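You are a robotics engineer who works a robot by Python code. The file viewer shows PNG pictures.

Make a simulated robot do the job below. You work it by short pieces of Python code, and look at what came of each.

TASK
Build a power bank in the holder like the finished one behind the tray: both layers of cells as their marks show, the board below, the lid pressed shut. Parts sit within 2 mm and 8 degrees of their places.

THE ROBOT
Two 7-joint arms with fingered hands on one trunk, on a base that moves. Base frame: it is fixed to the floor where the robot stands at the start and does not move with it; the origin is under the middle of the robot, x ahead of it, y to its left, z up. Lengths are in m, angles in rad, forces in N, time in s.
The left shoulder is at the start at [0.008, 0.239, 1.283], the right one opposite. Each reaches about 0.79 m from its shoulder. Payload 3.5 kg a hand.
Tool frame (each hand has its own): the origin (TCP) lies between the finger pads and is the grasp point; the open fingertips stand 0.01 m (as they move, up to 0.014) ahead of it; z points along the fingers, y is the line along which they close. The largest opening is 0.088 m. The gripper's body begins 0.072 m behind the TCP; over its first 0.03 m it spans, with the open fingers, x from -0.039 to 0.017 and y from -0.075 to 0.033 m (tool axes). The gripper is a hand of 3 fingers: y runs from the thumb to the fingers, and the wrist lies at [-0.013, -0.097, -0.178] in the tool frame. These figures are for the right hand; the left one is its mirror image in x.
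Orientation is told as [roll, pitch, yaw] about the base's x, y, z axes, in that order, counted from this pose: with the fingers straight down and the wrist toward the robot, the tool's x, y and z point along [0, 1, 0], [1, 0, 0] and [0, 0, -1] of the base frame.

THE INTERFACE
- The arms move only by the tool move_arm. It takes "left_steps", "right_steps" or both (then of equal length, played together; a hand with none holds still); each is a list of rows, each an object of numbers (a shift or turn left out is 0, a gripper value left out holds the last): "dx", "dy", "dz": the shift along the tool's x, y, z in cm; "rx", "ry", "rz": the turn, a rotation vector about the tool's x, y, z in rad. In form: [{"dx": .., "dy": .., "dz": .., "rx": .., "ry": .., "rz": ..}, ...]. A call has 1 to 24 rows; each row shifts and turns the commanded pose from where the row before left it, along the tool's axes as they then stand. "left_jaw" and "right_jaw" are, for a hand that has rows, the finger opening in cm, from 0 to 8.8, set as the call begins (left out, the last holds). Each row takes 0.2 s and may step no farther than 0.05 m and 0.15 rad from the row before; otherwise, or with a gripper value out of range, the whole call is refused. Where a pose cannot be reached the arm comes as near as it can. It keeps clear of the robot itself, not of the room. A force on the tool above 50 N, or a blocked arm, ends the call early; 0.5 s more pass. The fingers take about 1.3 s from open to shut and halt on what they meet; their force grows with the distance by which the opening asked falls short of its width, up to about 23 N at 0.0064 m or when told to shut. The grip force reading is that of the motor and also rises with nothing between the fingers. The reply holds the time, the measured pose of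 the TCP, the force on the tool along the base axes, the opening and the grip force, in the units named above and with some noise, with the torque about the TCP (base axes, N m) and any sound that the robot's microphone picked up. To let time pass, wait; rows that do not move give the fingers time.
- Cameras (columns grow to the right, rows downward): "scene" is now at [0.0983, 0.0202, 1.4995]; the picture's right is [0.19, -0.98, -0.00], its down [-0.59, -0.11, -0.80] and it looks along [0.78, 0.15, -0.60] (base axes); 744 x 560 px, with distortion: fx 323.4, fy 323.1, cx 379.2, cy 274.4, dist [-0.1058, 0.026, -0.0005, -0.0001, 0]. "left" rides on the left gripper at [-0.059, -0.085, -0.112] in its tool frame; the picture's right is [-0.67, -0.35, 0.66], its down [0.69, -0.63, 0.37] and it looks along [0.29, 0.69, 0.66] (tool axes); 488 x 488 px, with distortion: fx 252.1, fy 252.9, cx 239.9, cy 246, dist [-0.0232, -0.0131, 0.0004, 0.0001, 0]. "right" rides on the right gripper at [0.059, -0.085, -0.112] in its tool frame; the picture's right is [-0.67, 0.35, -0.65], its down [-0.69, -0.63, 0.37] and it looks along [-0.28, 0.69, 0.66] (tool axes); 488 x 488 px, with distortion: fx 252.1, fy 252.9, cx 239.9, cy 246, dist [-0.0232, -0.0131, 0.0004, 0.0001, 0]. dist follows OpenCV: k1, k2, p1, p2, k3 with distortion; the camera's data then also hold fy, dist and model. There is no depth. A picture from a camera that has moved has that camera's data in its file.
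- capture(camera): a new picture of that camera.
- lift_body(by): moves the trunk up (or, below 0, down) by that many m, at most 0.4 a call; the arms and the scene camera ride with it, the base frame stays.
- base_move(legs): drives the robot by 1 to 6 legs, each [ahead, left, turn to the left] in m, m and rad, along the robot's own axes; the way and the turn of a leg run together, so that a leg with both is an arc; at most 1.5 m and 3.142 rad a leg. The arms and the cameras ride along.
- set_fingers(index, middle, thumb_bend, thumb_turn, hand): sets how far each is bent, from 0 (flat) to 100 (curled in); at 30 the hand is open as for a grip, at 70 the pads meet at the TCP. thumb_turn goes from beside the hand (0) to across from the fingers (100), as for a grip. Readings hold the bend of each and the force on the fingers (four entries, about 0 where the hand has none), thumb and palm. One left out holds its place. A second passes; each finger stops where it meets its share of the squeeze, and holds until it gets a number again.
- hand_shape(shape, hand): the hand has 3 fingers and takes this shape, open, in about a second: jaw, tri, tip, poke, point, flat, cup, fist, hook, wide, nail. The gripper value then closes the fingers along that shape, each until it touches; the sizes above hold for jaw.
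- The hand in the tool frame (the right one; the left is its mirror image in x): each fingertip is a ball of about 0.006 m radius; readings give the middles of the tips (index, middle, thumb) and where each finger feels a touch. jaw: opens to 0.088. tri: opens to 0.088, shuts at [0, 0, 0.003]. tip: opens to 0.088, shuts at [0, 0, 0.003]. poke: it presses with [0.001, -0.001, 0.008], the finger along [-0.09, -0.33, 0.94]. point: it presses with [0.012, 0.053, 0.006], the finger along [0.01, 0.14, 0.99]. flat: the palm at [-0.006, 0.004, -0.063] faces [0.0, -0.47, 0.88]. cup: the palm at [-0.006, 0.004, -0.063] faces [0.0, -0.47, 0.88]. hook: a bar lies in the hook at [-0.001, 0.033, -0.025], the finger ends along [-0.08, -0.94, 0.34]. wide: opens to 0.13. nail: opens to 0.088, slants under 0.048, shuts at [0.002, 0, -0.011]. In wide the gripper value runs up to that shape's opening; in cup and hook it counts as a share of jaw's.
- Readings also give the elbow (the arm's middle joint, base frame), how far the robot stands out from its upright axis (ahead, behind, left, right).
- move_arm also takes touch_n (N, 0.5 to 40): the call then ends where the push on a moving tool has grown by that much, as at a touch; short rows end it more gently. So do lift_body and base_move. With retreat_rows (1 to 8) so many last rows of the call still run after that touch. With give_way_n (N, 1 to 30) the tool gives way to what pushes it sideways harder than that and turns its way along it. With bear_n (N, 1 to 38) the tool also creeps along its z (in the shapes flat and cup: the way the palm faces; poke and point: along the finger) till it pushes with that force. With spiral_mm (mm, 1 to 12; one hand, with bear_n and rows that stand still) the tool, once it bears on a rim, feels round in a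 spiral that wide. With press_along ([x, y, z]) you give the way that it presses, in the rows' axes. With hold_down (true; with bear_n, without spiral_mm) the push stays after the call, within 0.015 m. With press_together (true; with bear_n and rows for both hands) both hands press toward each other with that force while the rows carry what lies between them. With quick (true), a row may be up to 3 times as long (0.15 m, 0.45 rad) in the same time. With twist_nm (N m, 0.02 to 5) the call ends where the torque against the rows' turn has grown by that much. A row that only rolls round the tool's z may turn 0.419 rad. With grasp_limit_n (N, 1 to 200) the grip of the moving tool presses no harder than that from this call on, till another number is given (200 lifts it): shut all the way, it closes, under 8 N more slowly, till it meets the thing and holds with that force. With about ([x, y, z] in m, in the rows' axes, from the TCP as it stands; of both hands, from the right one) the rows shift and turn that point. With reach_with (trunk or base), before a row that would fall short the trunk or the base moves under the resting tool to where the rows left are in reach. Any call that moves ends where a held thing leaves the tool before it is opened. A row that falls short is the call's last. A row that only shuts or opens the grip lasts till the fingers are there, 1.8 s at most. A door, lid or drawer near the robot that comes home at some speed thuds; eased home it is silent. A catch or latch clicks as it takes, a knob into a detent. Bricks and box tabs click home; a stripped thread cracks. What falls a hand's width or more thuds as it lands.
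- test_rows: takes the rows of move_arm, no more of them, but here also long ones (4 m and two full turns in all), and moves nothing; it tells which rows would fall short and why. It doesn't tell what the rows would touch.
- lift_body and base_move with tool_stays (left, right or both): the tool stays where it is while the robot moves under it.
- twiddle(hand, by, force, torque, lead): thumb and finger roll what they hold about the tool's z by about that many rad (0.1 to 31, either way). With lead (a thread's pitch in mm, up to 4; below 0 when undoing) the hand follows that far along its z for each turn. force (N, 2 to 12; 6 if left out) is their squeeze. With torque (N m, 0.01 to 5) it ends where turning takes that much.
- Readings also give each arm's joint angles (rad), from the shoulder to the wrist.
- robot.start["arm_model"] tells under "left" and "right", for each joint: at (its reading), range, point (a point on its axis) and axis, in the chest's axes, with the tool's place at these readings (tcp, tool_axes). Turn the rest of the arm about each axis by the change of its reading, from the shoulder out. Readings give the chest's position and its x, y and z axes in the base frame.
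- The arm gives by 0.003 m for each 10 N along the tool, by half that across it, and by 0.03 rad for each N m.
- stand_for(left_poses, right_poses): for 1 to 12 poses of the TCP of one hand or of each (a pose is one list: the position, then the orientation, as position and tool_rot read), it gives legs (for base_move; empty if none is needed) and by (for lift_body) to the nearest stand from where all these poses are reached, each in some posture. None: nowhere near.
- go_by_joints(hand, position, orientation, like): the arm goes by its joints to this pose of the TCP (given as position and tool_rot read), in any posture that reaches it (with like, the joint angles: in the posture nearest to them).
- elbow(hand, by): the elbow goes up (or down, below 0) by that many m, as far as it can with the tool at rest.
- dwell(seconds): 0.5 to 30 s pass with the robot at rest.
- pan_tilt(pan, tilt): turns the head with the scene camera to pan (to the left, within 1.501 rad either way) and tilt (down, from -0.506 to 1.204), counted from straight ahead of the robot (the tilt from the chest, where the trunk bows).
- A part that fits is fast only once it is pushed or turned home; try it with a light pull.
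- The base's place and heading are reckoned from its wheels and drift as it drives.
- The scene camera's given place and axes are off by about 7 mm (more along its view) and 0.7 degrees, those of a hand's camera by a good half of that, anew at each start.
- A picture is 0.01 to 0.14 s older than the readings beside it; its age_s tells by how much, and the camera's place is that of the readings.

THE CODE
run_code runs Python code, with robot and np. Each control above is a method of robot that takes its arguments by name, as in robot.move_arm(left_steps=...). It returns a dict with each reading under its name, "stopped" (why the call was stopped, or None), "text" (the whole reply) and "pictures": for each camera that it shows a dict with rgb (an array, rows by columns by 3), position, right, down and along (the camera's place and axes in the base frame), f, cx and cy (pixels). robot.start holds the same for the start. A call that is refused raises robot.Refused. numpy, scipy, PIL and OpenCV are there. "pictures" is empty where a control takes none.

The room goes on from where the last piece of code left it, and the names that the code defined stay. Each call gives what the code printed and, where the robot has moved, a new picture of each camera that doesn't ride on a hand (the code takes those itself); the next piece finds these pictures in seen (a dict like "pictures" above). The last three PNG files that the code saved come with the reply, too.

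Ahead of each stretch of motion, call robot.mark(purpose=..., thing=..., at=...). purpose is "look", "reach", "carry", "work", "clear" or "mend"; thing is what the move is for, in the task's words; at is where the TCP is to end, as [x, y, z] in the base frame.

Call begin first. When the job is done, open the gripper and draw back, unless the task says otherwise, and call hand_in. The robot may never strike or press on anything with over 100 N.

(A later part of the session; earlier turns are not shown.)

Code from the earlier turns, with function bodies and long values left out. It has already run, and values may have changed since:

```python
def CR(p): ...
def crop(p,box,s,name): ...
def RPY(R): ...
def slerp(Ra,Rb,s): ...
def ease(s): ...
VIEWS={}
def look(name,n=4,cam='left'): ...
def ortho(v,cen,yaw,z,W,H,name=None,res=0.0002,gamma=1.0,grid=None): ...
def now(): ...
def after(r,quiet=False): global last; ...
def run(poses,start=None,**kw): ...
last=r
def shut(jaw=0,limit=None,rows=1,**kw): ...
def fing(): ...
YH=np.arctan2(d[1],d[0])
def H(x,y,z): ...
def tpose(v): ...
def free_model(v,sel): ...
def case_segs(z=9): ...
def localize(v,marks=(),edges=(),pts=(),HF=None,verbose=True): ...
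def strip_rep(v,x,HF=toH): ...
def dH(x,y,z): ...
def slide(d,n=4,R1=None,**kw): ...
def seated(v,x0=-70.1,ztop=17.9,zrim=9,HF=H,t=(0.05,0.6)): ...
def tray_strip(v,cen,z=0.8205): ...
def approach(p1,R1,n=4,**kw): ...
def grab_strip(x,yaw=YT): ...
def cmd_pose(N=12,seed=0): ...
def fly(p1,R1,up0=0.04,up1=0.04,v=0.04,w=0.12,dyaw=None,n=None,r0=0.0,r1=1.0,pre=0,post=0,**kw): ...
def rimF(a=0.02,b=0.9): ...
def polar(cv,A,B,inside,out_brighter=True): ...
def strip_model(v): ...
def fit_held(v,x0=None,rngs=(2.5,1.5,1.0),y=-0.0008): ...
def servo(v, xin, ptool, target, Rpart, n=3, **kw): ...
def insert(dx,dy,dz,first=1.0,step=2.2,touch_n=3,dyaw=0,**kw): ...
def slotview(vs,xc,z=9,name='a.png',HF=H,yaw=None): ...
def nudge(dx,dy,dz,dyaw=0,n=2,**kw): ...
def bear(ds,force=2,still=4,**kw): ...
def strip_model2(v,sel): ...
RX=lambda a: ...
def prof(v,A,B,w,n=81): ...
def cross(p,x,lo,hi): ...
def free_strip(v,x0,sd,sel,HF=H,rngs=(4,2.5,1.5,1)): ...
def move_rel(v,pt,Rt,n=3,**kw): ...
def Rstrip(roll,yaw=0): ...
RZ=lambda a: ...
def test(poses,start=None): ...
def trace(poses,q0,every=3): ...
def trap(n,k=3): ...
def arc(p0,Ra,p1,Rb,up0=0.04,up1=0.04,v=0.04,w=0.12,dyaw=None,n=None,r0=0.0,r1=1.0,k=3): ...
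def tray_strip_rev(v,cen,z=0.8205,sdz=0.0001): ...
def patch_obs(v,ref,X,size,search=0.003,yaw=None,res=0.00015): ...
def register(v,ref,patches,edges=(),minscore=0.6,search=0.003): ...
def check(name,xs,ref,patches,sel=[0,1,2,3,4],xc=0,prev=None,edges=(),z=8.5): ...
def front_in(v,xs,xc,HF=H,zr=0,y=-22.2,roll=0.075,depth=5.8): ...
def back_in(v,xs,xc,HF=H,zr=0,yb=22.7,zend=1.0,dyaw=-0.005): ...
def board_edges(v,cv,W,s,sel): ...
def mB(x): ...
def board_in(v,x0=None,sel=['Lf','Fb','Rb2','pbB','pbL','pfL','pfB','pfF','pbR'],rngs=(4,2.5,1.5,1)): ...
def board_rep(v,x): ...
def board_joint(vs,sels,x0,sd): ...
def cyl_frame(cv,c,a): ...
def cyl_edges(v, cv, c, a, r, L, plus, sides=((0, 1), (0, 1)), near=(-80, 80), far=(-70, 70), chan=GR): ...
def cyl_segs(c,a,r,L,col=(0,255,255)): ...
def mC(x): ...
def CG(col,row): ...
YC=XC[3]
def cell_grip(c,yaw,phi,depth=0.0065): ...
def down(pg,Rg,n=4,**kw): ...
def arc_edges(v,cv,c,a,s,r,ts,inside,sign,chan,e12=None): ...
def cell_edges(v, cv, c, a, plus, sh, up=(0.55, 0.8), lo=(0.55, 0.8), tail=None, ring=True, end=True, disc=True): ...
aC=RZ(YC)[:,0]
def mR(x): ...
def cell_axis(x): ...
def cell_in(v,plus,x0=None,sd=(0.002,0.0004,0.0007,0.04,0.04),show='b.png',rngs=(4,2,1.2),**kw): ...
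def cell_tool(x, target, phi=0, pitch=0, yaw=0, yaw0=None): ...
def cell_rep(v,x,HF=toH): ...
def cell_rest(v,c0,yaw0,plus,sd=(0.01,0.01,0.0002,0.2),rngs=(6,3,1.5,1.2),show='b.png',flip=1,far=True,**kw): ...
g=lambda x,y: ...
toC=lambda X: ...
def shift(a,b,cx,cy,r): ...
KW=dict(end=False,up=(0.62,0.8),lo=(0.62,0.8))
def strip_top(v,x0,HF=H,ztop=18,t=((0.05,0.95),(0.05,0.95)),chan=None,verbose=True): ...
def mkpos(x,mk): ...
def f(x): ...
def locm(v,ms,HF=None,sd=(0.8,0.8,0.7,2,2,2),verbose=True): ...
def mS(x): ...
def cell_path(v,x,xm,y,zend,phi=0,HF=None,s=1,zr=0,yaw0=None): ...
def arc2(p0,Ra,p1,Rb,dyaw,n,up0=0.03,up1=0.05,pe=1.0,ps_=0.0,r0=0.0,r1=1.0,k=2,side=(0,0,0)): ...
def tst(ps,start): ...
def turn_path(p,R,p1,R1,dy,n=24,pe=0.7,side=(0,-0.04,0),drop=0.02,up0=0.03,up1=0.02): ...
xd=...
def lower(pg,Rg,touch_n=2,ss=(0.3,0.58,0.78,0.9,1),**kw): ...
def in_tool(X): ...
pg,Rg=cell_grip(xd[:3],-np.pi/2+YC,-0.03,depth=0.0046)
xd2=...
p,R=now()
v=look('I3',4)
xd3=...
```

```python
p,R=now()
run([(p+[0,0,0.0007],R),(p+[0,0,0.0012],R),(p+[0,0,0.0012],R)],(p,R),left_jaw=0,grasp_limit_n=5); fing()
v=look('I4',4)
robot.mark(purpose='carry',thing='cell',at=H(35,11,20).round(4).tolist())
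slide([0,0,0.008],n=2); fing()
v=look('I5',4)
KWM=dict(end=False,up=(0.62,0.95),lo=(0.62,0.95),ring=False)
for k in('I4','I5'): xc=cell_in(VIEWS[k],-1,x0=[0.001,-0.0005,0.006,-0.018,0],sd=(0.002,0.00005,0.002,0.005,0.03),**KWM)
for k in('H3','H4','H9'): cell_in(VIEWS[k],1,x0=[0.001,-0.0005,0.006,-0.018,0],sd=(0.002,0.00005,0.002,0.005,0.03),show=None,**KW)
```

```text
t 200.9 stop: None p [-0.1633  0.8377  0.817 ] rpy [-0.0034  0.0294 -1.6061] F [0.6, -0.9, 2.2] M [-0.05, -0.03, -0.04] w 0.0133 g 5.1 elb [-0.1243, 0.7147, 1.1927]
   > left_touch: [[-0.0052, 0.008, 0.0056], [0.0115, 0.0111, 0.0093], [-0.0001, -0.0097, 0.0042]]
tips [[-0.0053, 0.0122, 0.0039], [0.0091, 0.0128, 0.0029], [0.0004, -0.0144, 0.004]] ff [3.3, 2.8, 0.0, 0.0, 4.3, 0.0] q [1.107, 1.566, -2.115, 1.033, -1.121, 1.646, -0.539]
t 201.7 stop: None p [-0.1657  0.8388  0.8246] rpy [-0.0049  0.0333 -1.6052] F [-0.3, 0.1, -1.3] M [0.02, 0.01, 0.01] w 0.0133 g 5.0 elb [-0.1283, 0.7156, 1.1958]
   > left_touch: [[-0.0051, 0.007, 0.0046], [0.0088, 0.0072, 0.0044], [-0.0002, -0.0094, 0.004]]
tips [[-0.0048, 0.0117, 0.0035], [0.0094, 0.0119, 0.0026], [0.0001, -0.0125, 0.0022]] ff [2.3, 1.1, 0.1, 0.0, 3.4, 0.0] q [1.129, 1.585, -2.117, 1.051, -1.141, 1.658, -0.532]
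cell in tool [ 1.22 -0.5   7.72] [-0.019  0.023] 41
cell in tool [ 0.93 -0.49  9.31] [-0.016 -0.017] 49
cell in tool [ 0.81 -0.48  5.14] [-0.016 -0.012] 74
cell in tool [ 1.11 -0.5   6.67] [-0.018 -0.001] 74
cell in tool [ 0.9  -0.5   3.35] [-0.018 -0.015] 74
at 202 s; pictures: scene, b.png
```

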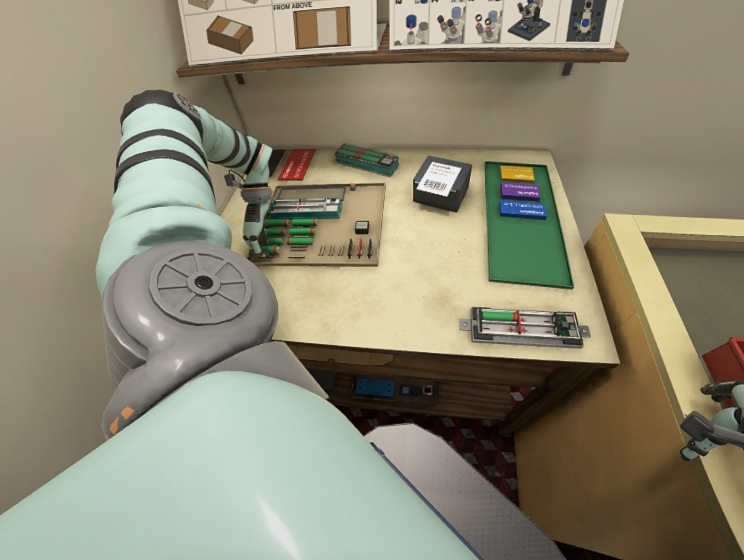

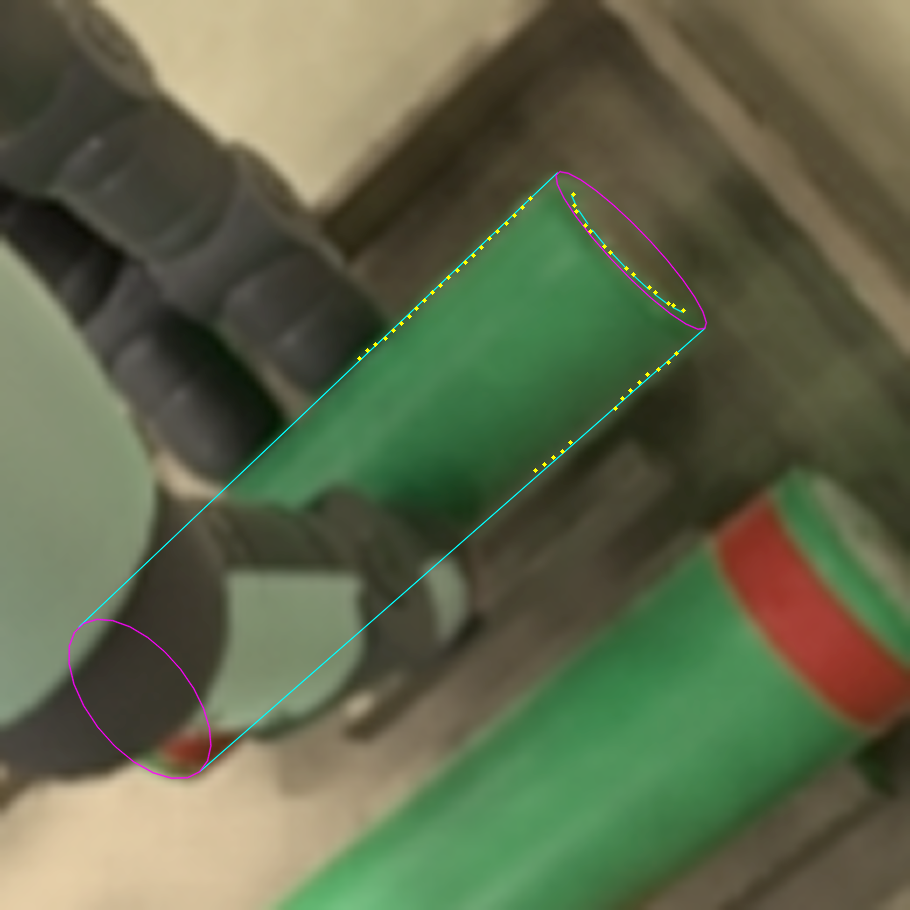

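```python
for i in range(2):
    after(robot.dwell(seconds=1.0)); fing()
    v=look('I6_%d'%i,3); x=cell_in(v,-1,x0=[0.001,-0.001,0.0085,-0.018,0],sd=(0.002,0.00005,0.002,0.005,0.03),**KWM)
    if x[2]>0.0095: break
cell_in(VIEWS['I5'],-1,x0=[0.001,-0.001,0.0085,-0.018,0],sd=(0.002,0.00005,0.002,0.005,0.03),show=None,**KWM)
```

```text
t 202.7 stop: None p [-0.1658  0.8387  0.8247] rpy [-0.0048  0.0326 -1.605 ] F [-0.3, 0.6, 1.0] M [0.01, -0.03, -0.03] w 0.0128 g 4.6 elb [-0.1283, 0.7156, 1.1958]
   > left_mean force: [0.16, -0.12, -0.61]
   > left_touch: [[-0.0049, 0.0043, 0.0061], -, [-0.0012, -0.0062, 0.0069]]
tips [[-0.0043, 0.0068, 0.002], [0.009, 0.0111, 0.003], [-0.0016, -0.0087, 0.0015]] ff [0.4, 0.1, 0.1, 0.1, 0.5, 0.0] q [1.129, 1.585, -2.117, 1.049, -1.141, 1.658, -0.534]
cell in tool [-0.03 -0.99 13.74] [-0.015 -0.001] 52
cell in tool [ 0.77 -0.99  8.73] [-0.015 -0.02 ] 49
at 203 s; pictures: scene, b.png
```

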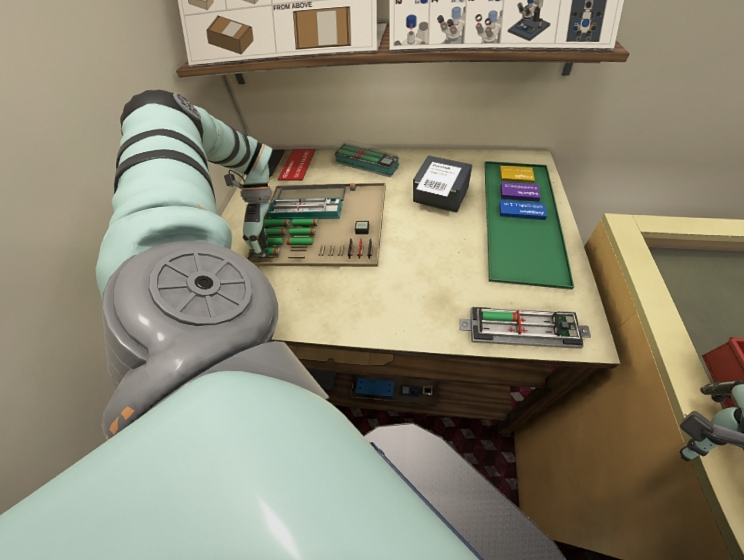

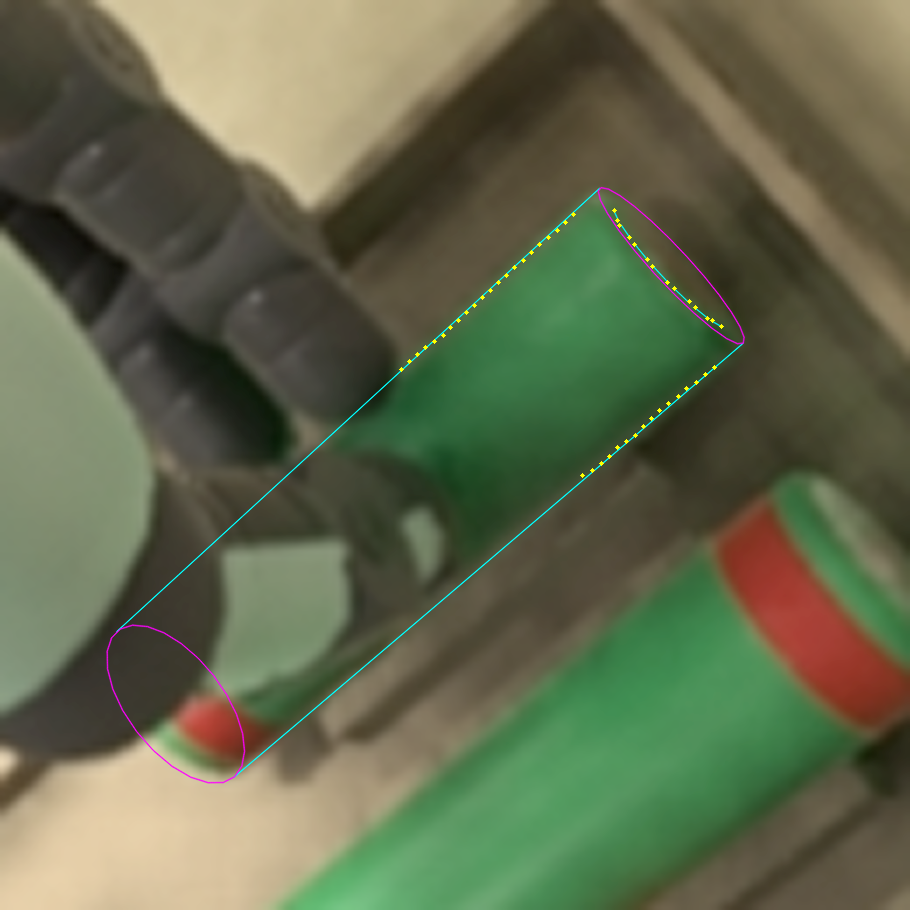

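```python
c0=np.array([-0.1638,0.8406,0.8104])
robot.mark(purpose='work',thing='cell',at=(c0+aC*0.0367+[0,0,0.008]).round(4).tolist())
pg,Rg=cell_grip(c0,-np.pi/2+YC,-0.03,depth=0.0072)
p,R=now()
run([(p,R),(p+(pg-p)*0.5,Rg),(pg,Rg)],(p,R),left_jaw=1.9); fing(); print(in_tool(c0))
shut(0,limit=6); fing()
p,R=now()
run([(p+aC*0.0365*s+[0,0,0.0015*min(1,3*s)],R) for s in(0.15,0.45,0.8,1)],(p,R)); fing()
v=look('I7',4)
xd=cell_rest(v,c0+aC*0.0365,YC,1,sd=(0.005,0.003,0.00002,0.01),up=(0.62,0.95),lo=(0.62,0.95),far=False,flip=-1,ring=False,rngs=(6,3,1.2)); print(in_tool(xd[:3]))
crop(v,(150,150,400,400),4,'a.png')
```

```text
t 204.3 stop: None p [-0.1623  0.8419  0.8169] rpy [ 0.0032  0.0288 -1.6052] F [-0.2, -1.3, 1.5] M [0.01, -0.02, -0.03] w 0.0198 g 0.0 elb [-0.1264, 0.7143, 1.1879]
   > left_touch: [-, [0.0071, 0.0129, 0.008], [-0.0023, -0.023, 0.0044]]
tips [[-0.0054, 0.0162, 0.0031], [0.009, 0.016, 0.0028], [0.0001, -0.0159, 0.0019]] ff [0.1, 0.7, 0.0, 0.0, 1.1, 0.0] q [1.101, 1.559, -2.11, 1.012, -1.117, 1.662, -0.557]
[-1.45  1.49  6.45]
t 205.4 stop: None p [-0.1627  0.8413  0.8193] rpy [ 0.0027  0.0285 -1.6037] F [0.6, -1.8, 1.1] M [-0.05, 0.02, 0.01] w 0.0115 g 5.7 elb [-0.1238, 0.7152, 1.1877]
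   > left_mean force: [0.2, -1.57, 1.98]
   > left_touch: [[-0.0064, 0.011, 0.0076], [0.0082, 0.0085, 0.0053], [0.0008, -0.0075, 0.0044]]
tips [[-0.0046, 0.0124, 0.004], [0.009, 0.0128, 0.0046], [0.0005, -0.0123, 0.0018]] ff [4.1, 2.7, 0.0, 0.0, 4.6, 0.0] q [1.101, 1.557, -2.112, 1.011, -1.119, 1.665, -0.559]
t 206.5 stop: None p [-0.1264  0.8384  0.8193] rpy [ 0.0025  0.0302 -1.6056] F [-0.1, -0.1, -1.0] M [-0.05, 0.01, 0.03] w 0.0133 g 4.6 elb [-0.1174, 0.7197, 1.1995]
   > left_touch: [[-0.0042, 0.0084, 0.005], [0.0086, 0.0072, 0.005], [0.0001, -0.0079, 0.0046]]
tips [[-0.0053, 0.0119, 0.0023], [0.0088, 0.0122, 0.0045], [0.0005, -0.0133, 0.0017]] ff [2.4, 1.9, 0.0, 0.0, 3.8, 0.1] q [1.169, 1.564, -2.093, 1.115, -1.157, 1.632, -0.426]
cell [-0.1274  0.8391  0.8104 -0.0354] 37
[-0.96 -0.36  8.95]
at 207 s; pictures: scene, b.png, a.png
```

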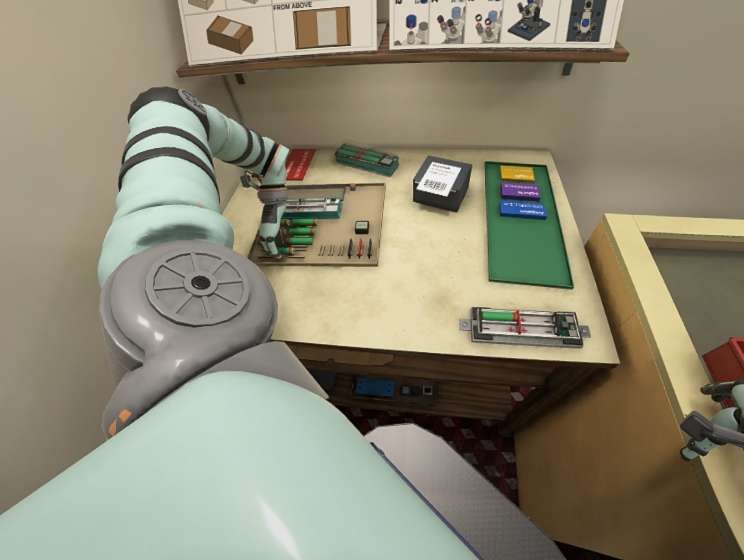

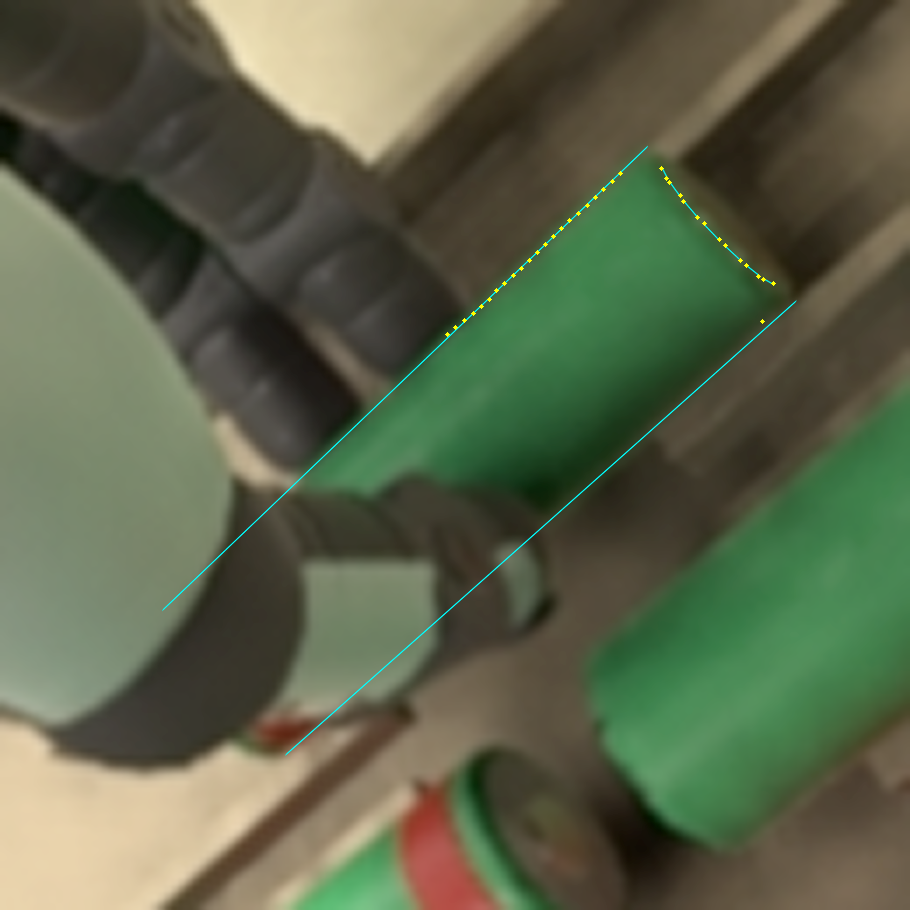

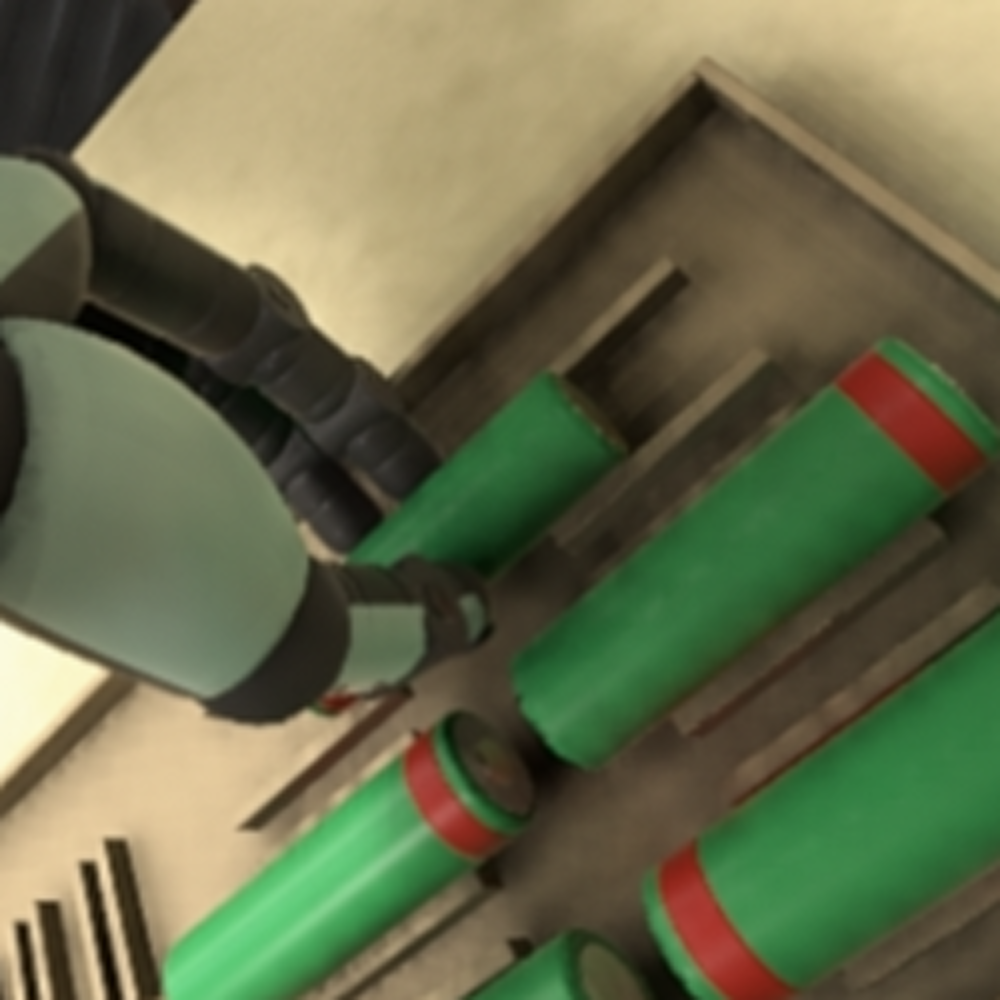

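```python
pg,Rg=cell_grip(xd[:3]+[0.001,-0.0003,0],-np.pi/2+YC,-0.02,depth=0.0024)
p,R=now()
run([(p+(pg-p)*s,Rg) for s in(0.02,0.35,0.7,1)],(p,R),left_jaw=1.95,touch_n=3); fing(); print(in_tool(xd[:3]))
```

```text
t 207.7 stop: None p [-0.1278  0.8405  0.8133] rpy [ 0.0033  0.0176 -1.6067] F [-0.8, -0.6, 0.6] M [-0.01, -0.02, 0.01] w 0.0189 g 0.1 elb [-0.1155, 0.7168, 1.1893]
   > left_touch: [-, [0.0056, 0.0143, 0.0098], -]
tips [[-0.0044, 0.0144, 0.0029], [0.0099, 0.0161, 0.005], [0.0004, -0.0147, 0.0029]] ff [0.0, 0.3, 0.1, 0.0, 0.0, 0.1] q [1.141, 1.532, -2.089, 1.073, -1.138, 1.644, -0.452]
[0.48 1.46 2.92]
at 208 s; pictures: scene
```

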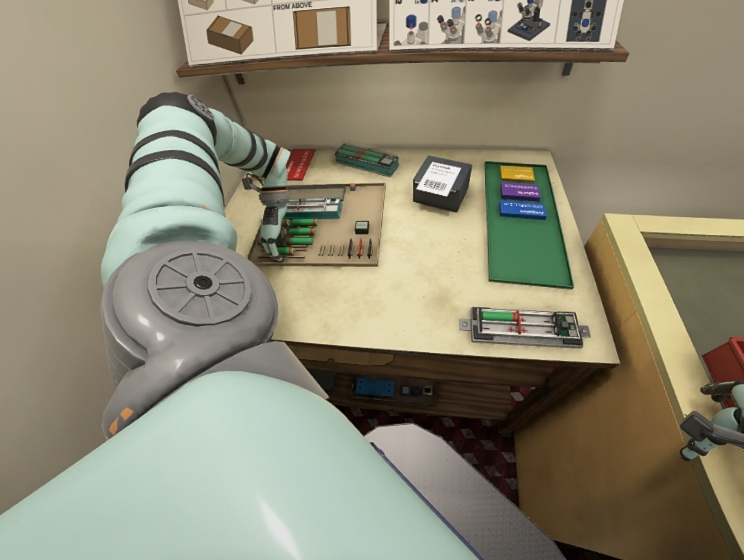

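```python
p,R=now()
run([(p+[0,-0.0004,0.0012],R)]*3,(p,R),left_jaw=0,grasp_limit_n=6); fing()
robot.mark(purpose='carry',thing='cell',at=H(35,11,20).round(4).tolist())
slide([0,0,0.014],n=2); fing()
v=look('I8',4)
def ymid():
    t=last['left_touch']; t=t if not isinstance(t,str) else eval(t.replace('-,','None,').replace('-]','None]'))
    f=[q[1] for q in t[:2] if q is not None and not isinstance(q,str)]; return (np.mean(f)+t[2][1])/2
print(last['left_touch'])
xc=cell_in(v,-1,x0=[0.001,ymid(),0.003,-0.018,0],sd=(0.002,0.0001,0.002,0.01,0.03),**KWM)
```

```text
t 208.8 stop: None p [-0.127   0.8385  0.8137] rpy [ 0.0031  0.0183 -1.6066] F [-0.3, -0.4, 0.4] M [0.0, -0.02, 0.01] w 0.016 g 6.3 elb [-0.1163, 0.7173, 1.1885]
   > left_mean force: [-0.06, -0.22, 0.0]
   > left_touch: [[-0.0046, 0.0091, 0.0033], [0.0086, 0.0085, 0.003], [-0.0004, -0.0088, 0.0019]]
tips [[-0.0049, 0.013, 0.0028], [0.0094, 0.0143, 0.0038], [0.0004, -0.014, 0.0023]] ff [3.3, 2.0, 0.0, 0.1, 5.3, 0.1] q [1.143, 1.538, -2.089, 1.079, -1.141, 1.642, -0.452]
t 209.6 stop: None p [-0.1274  0.8395  0.8269] rpy [ 0.0018  0.0185 -1.6054] F [0.0, 0.4, -0.7] M [0.0, 0.0, 0.03] w 0.0154 g 5.9 elb [-0.1199, 0.715, 1.1987]
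   > left_touch: [[-0.0044, 0.0088, 0.003], [0.0093, 0.009, 0.0028], [-0.0002, -0.0094, 0.0026]]
tips [[-0.0049, 0.013, 0.0028], [0.0086, 0.0128, 0.0028], [0.0004, -0.014, 0.0023]] ff [3.5, 2.0, 0.0, 0.0, 5.4, 0.1] q [1.183, 1.574, -2.093, 1.115, -1.178, 1.667, -0.44]
[[-0.0044, 0.0088, 0.003], [0.0093, 0.009, 0.0028], [-0.0002, -0.0094, 0.0026]]
cell in tool [-1.1  -0.25  1.61] [-0.018 -0.017] 60
at 210 s; pictures: scene, b.png
```

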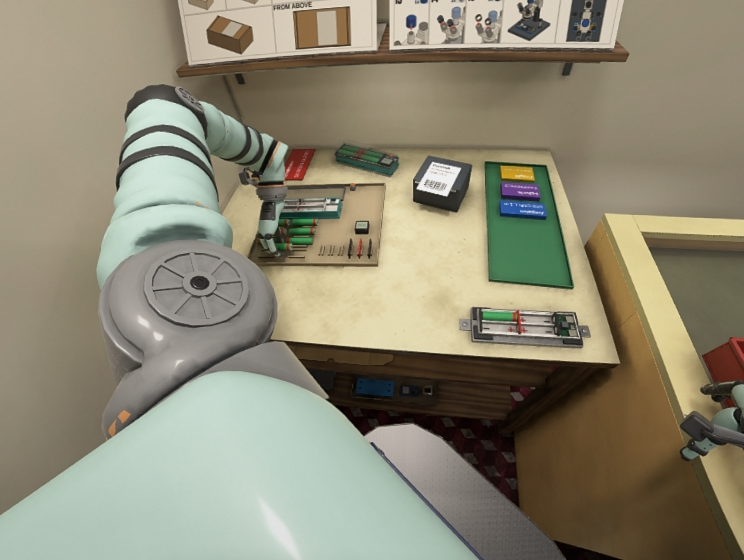

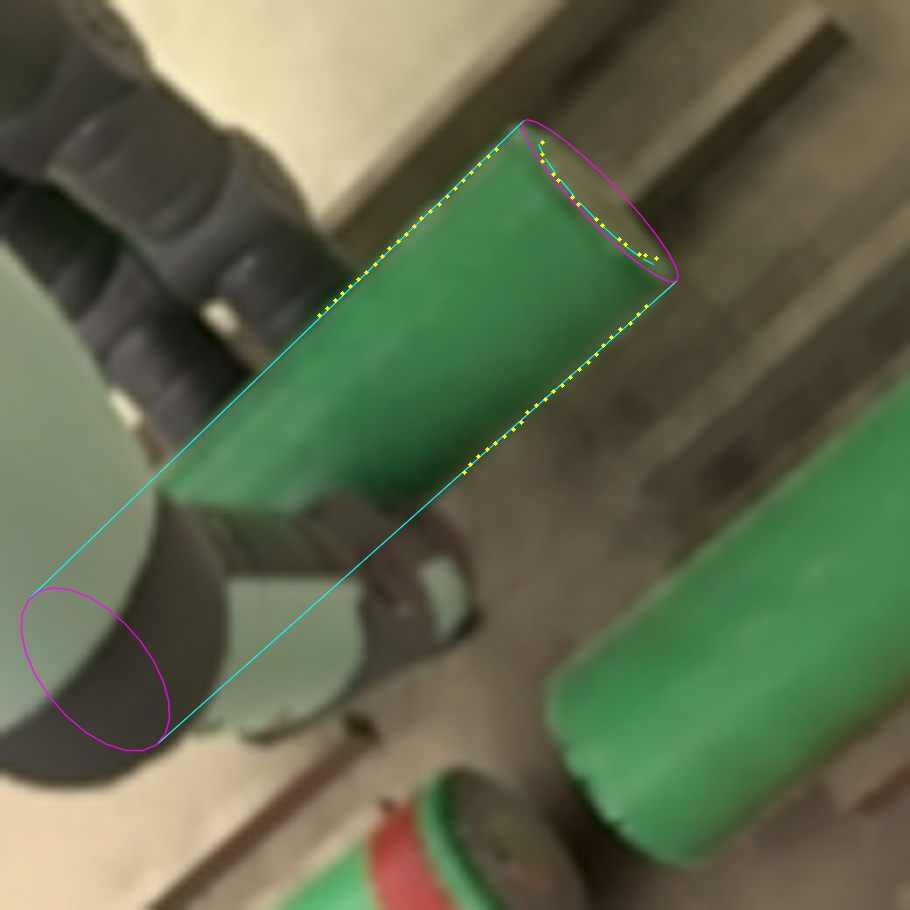

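```python
def turn_back(p,R,p1,R1,dy,n=24,ps0=0.3,side=(0,-0.04,0),rise=0.02,up1=0.04):
    ps=arc2(p+[0,0,rise],R,p1,R1,dy,n,ps_=ps0,side=side,up0=0.02,up1=up1)
    return [(q-[0,0,rise*(1-ease(np.clip(((i+1)/n)/(ps0+0.1),0,1)))],Q) for i,(q,Q) in enumerate(ps)]
pt,Rt=cell_tool(xc,H(35.2,11.2,33)); p,R,_=cmd_pose(); dy=RPY(Rt)[2]-RPY(R)[2]; print(dy)
ok=None
for ps0,side in((0.3,(0,-0.04,0)),(0.3,(0,-0.07,0)),(0.38,(0,-0.04,0)),(0.2,(0,-0.04,0))):
    ps=turn_back(p,R,pt,Rt,dy,ps0=ps0,side=side); r=tst(ps,(p,R)); print(ps0,side,r)
    if r[2].startswith('every') and r[1]<5 and ok is None: ok=ps
if ok: trace(ok,np.array(last['left_joint angles']),2)
```

```text
3.112215949773244
0.3 (0, -0.04, 0) (np.float64(0.141), np.float64(3.96), 'every row is in reach')
0.3 (0, -0.07, 0) (np.float64(0.141), np.float64(4.06), 'every row is in reach')
0.38 (0, -0.04, 0) (np.float64(0.141), np.float64(4.55), 'every row is in reach')
0.2 (0, -0.04, 0) (np.float64(0.141), np.float64(3.4), 'left hand would fall short: row 18, 19, 20, 21, 22, 23, 24 (row 18: joint 1, 2 at its end (1 is at the shoulder); short by 0.025 m and 0.105 rad; another posture of the a')
0 [ 1.16  1.55 -2.09  1.07 -1.14  1.68 -0.44] 0.0 0.0 elb [-0.12  0.72  1.2 ] wr [-0.11  0.93  1.01]
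2 [ 1.11  1.57 -2.07  1.02 -1.    1.69 -0.33] 0.0 0.0 elb [-0.12  0.71  1.2 ] wr [-0.14  0.93  1.01]
4 [ 1.06  1.61 -2.04  1.02 -0.83  1.66 -0.17] 0.0 0.0 elb [-0.13  0.71  1.2 ] wr [-0.16  0.93  1.02]
6 [ 1.03  1.67 -2.03  1.07 -0.64  1.57  0.03] 0.0 0.0 elb [-0.15  0.7   1.21] wr [-0.19  0.91  1.02]
8 [ 1.07  1.83 -2.02  1.34 -0.49  1.29  0.35] 0.0 0.0 elb [-0.17  0.67  1.24] wr [-0.18  0.87  1.03]
10 [ 1.13  1.97 -1.97  1.75 -0.38  0.81  0.83] 0.0 0.0 elb [-0.19  0.65  1.27] wr [-0.13  0.81  1.04]
12 [ 1.11  2.   -1.88  2.08 -0.39  0.3   1.41] 0.0 0.0 elb [-0.19  0.64  1.27] wr [-0.06  0.76  1.05]
14 [ 1.23  1.88 -1.92  2.31  0.4  -0.31  1.22] 0.0 0.0 elb [-0.18  0.67  1.26] wr [0.02 0.7  1.05]
16 [ 1.24  1.61 -1.8   2.43  0.53 -0.94  1.83] 0.0 0.0 elb [-0.12  0.71  1.22] wr [0.1  0.65 1.05]
18 [ 1.31  1.23 -1.71  2.37  0.89 -1.51  2.32] 0.0 0.0 elb [-0.01  0.75  1.18] wr [0.2  0.6  1.05]
20 [ 1.41  0.87 -1.67  2.14  1.26 -1.86  2.74] 0.0 0.0 elb [0.1  0.74 1.16] wr [0.3  0.57 1.04]
22 [ 1.46  0.6  -1.65  1.8   1.49 -1.97  2.93] 0.0 0.0 elb [0.17 0.71 1.14] wr [0.39 0.55 1.03]
23 [ 1.45  0.58 -1.65  1.75  1.5  -1.96  2.94] 0.0 0.0 elb [0.18 0.7  1.14] wr [0.39 0.56 1.02]
at 210 s; pictures: scene
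```

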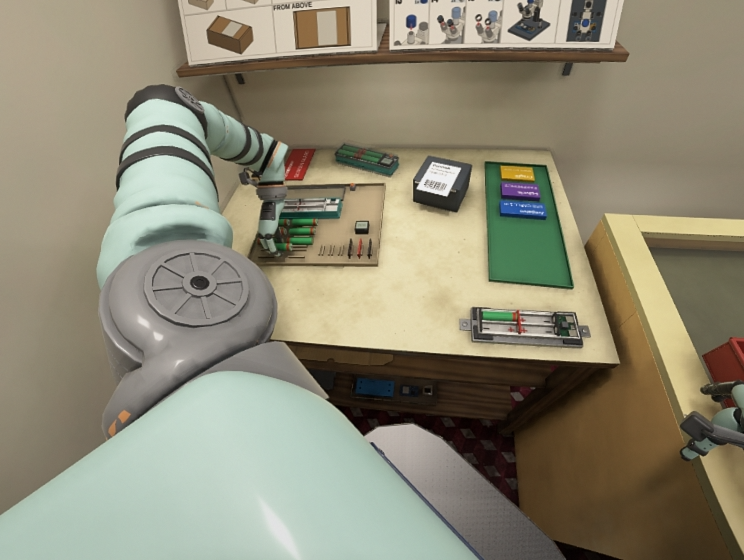

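```python
def turn_back(p,R,p1,R1,dy,n=24,ps0=0.32,side=(0,-0.05,0),rise=0.02,up1=0.04):
    ps=arc2(p+[0,0,rise],R,p1,R1,dy,n,ps_=ps0,side=side,up0=0.02,up1=up1)
    return [(q-[0,0,rise*(1-np.clip(((i+1)/n)/0.25,0,1))**2],Q) for i,(q,Q) in enumerate(ps)]
ps=turn_back(p,R,pt,Rt,dy); r=tst(ps,(p,R)); print(r); assert r[2].startswith('every')
run(ps,(p,R)); fing()
v=look('I9',5); crop(v,(0,0,488,488),2,'a.png')
xc=cell_in(v,-1,x0=[xc[0],ymid(),*xc[2:]],sd=(0.002,0.0001,0.002,0.01,0.03),**KWM)
```

```text
(np.float64(0.141), np.float64(4.12), 'every row is in reach')
t 215.8 stop: None p [0.4095 0.6516 0.8456] rpy [0.0204 0.0048 1.5078] F [-0.2, 0.8, -0.6] M [-0.04, 0.0, 0.0] w 0.0151 g 6.3 elb [0.1238, 0.6068, 0.9478]
   > left_touch: [[-0.0047, 0.0104, 0.0028], [0.0095, 0.0096, 0.0036], [0.0, -0.0086, 0.0017]]
tips [[-0.0058, 0.0118, 0.0027], [0.0086, 0.0128, 0.0028], [0.0004, -0.014, 0.0023]] ff [2.9, 1.7, 0.0, 0.0, 4.3, 0.1] q [0.745, 0.257, -0.759, 1.742, 1.082, -2.663, 2.608]
cell in tool [0.31 0.76 2.98] [-0.01   0.004] 59
at 216 s; pictures: scene, a.png, b.png
```

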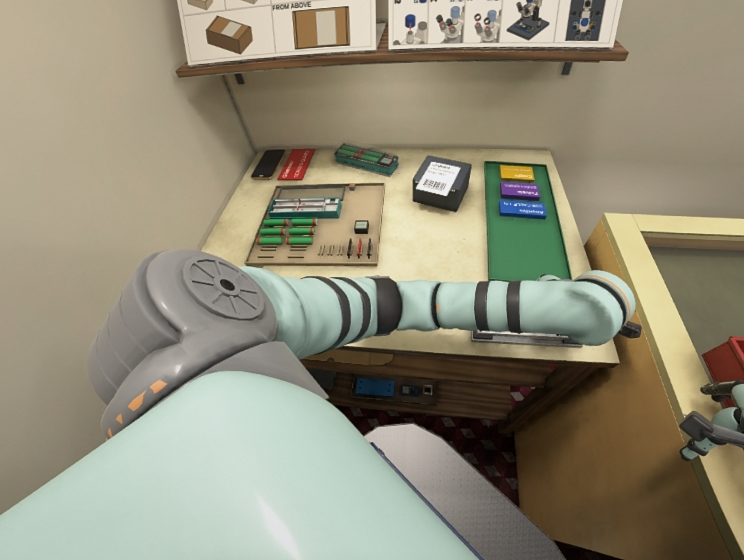

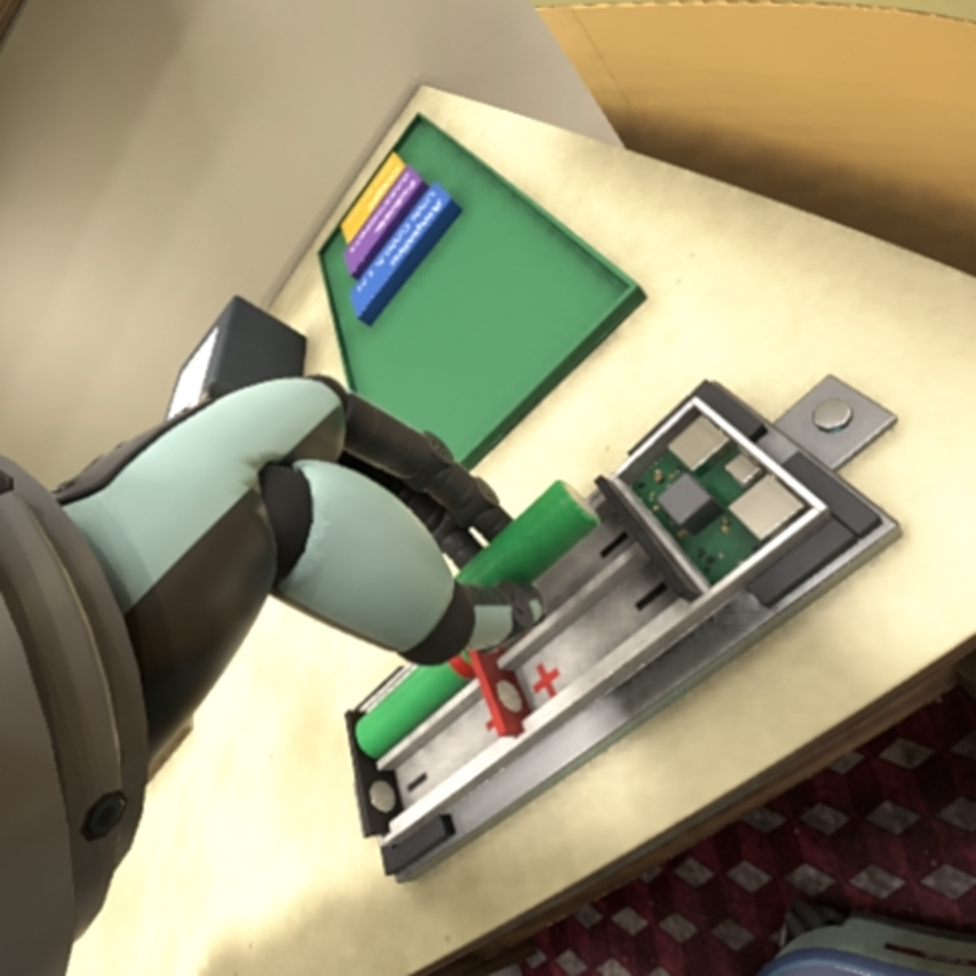

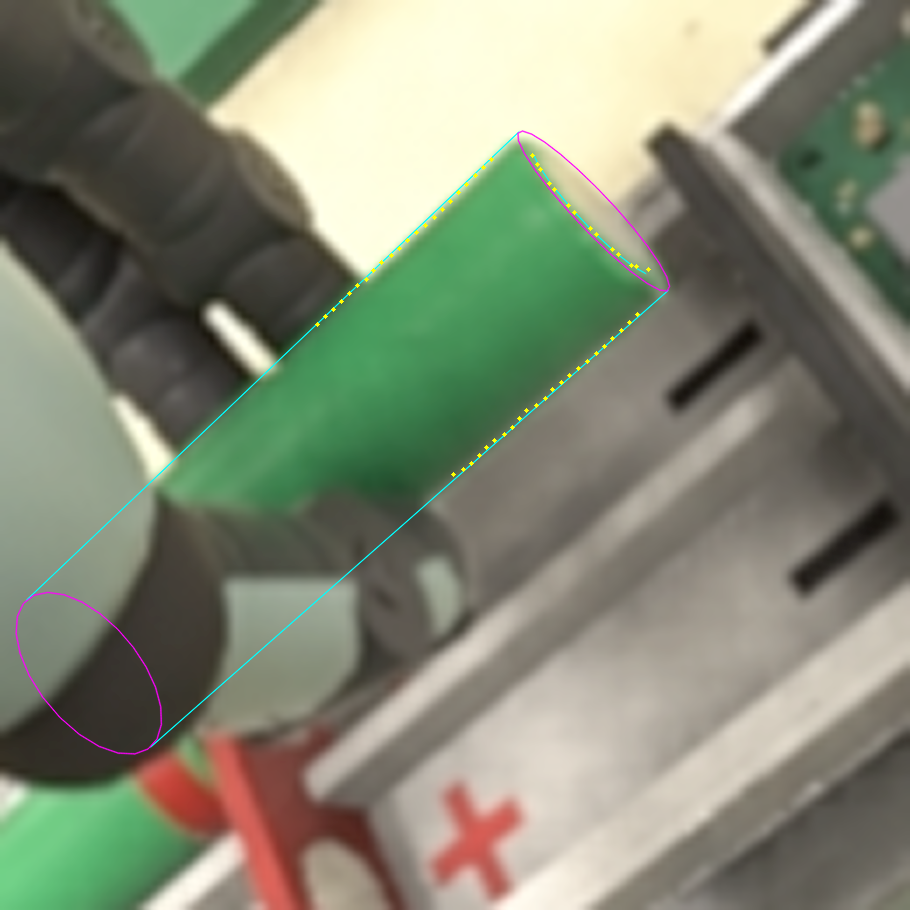

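```python
v=VIEWS['I9']; locm(v,['pl_fr','mi_fl','mi_fr','mi_br'])
xc=cell_in(v,-1,x0=[xc[0],0.0001,*xc[2:]],sd=(0.002,0.0001,0.002,0.01,0.03),show=None,**KWM); cell_rep(v,xc)
ortho(v,H(35,0,0)[:2],YH,H(0,0,18.5)[2],0.1,0.07,'a.png',res=0.00008,grid=0.005,gamma=0.7)
ortho(v,H(35,0,0)[:2],YH,H(0,0,8.3)[2],0.1,0.07,'b.png',res=0.00008,grid=0.005,gamma=0.7)
```

```text
dv [-0.54 -1.14  0.24] [-0.2  0.8 -0.8] [[0.3, -0.0], [-0.2, 0.0], [-0.4, 0.4], [0.2, -0.2]]
cell in tool [0.43 0.2  2.26] [0.005 0.023] 60
left end [ 0.04  9.59 34.08] right end [64.96 11.08 31.18]
at 216 s; pictures: a.png, b.png
```

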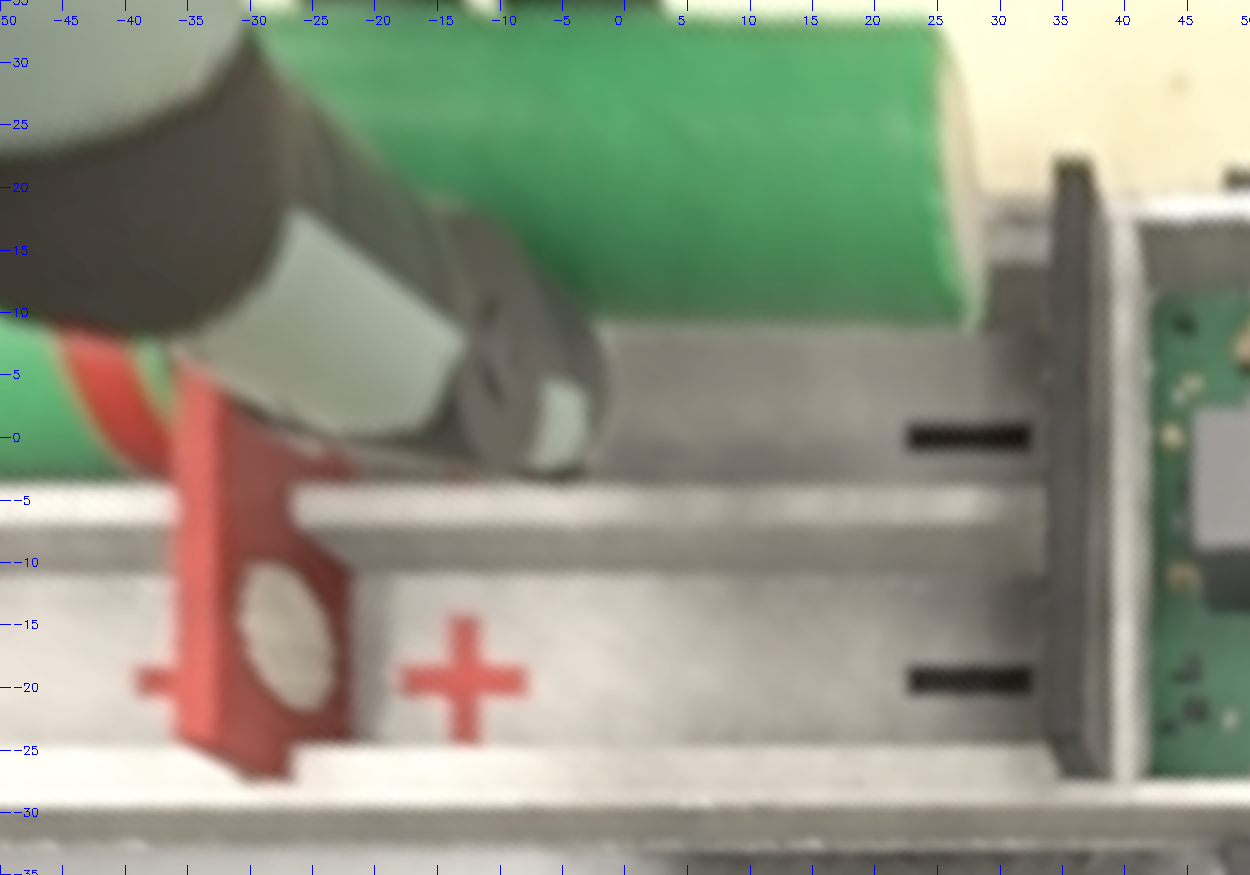

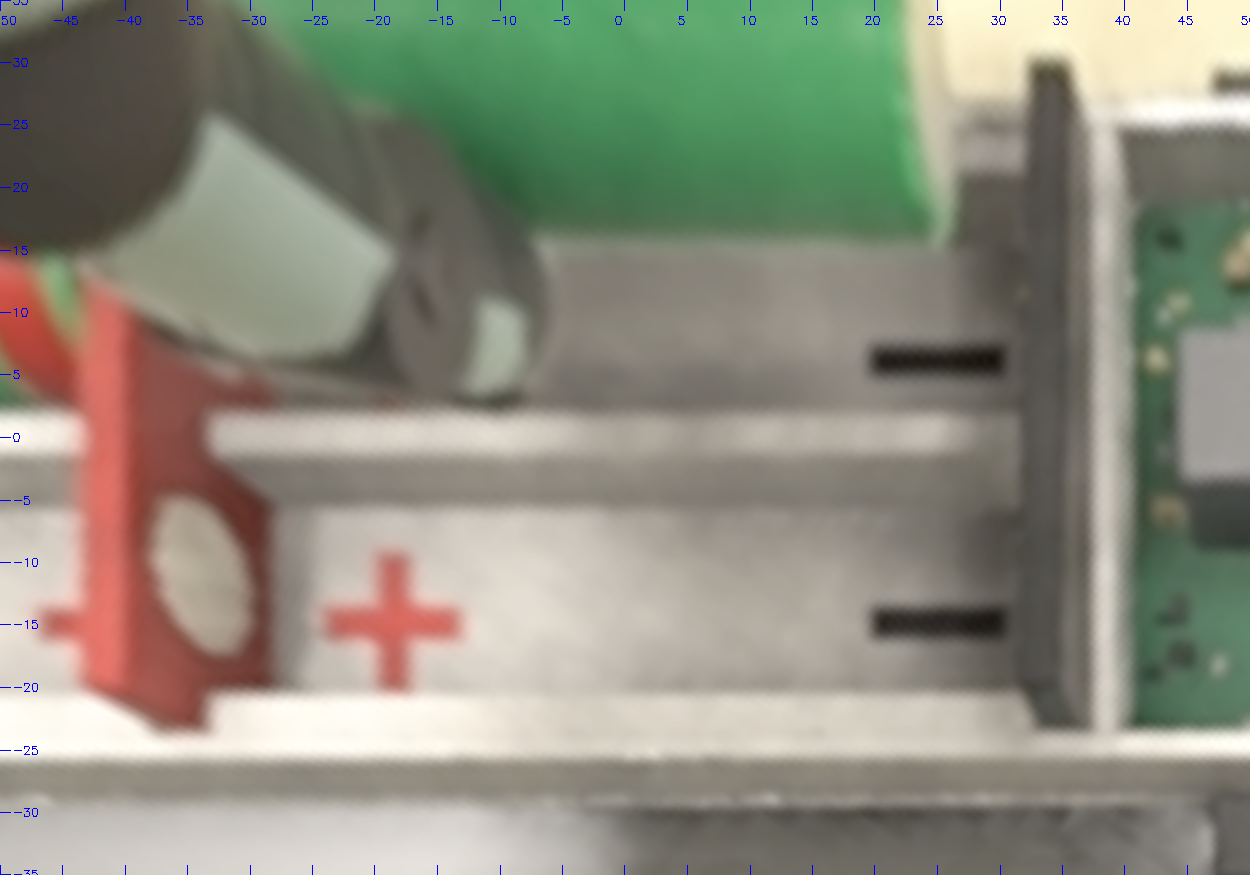

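```python
def cell_fit(v,plus,y=None,show='b.png',z=0.0028,x=0.0005):
    return cell_in(v,plus,x0=[x,ymid() if y is None else y,z,-0.015,-0.005],sd=(0.002,0.0001,0.002,0.006,0.008),show=show,**(KW if plus>0 else KWM))
xc=cell_fit(v,-1,0.0001,None); cell_rep(v,xc)
ps=cell_path(v,xc,35.75,11.2,16.3); test(ps,tpose(v))
run(ps,tpose(v),touch_n=2.5); fing()
v=look('I10',5); locm(v,['pl_fr','mi_fl','mi_fr'])
xc2=cell_fit(v,-1,0.0001); cell_rep(v,xc2)
ortho(v,H(35,0,0)[:2],YH,H(0,0,18.5)[2],0.1,0.07,'a.png',res=0.00008,grid=0.005,gamma=0.7)
```

```text
cell in tool [0.09 0.21 2.37] [-0.011 -0.003] 59
left end [ 0.34 10.14 33.12] right end [65.33 10.58 31.91]
every row is in reach

t 217.8 stop: None p [0.4103 0.6517 0.8313] rpy [ 0.0014 -0.0009  1.4966] F [0.0, 0.7, 2.2] M [0.05, -0.02, 0.0] w 0.0151 g 6.2 elb [0.1191, 0.6187, 0.9501]
   > left_touch: [[-0.0065, 0.0105, 0.006], [0.0092, 0.0098, 0.0031], [0.0007, -0.0081, 0.0023]]
tips [[-0.0058, 0.0118, 0.0027], [0.0086, 0.0128, 0.0028], [0.0004, -0.014, 0.0023]] ff [4.9, 1.6, 0.0, 0.0, 4.4, 0.0] q [0.759, 0.305, -0.827, 1.723, 1.016, -2.51, 2.564]
dv [ 0.65  0.99 -0.66] [ 0.2 -0.2  0. ] [[0.4, -0.1], [-0.0, -0.0], [-0.2, 0.0]]
cell in tool [0.21 0.31 2.44] [-0.013  0.005] 59
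left end [ 2.22 12.92 17.46] right end [67.22 12.6  17.06]
at 218 s; pictures: scene, b.png, a.png
```

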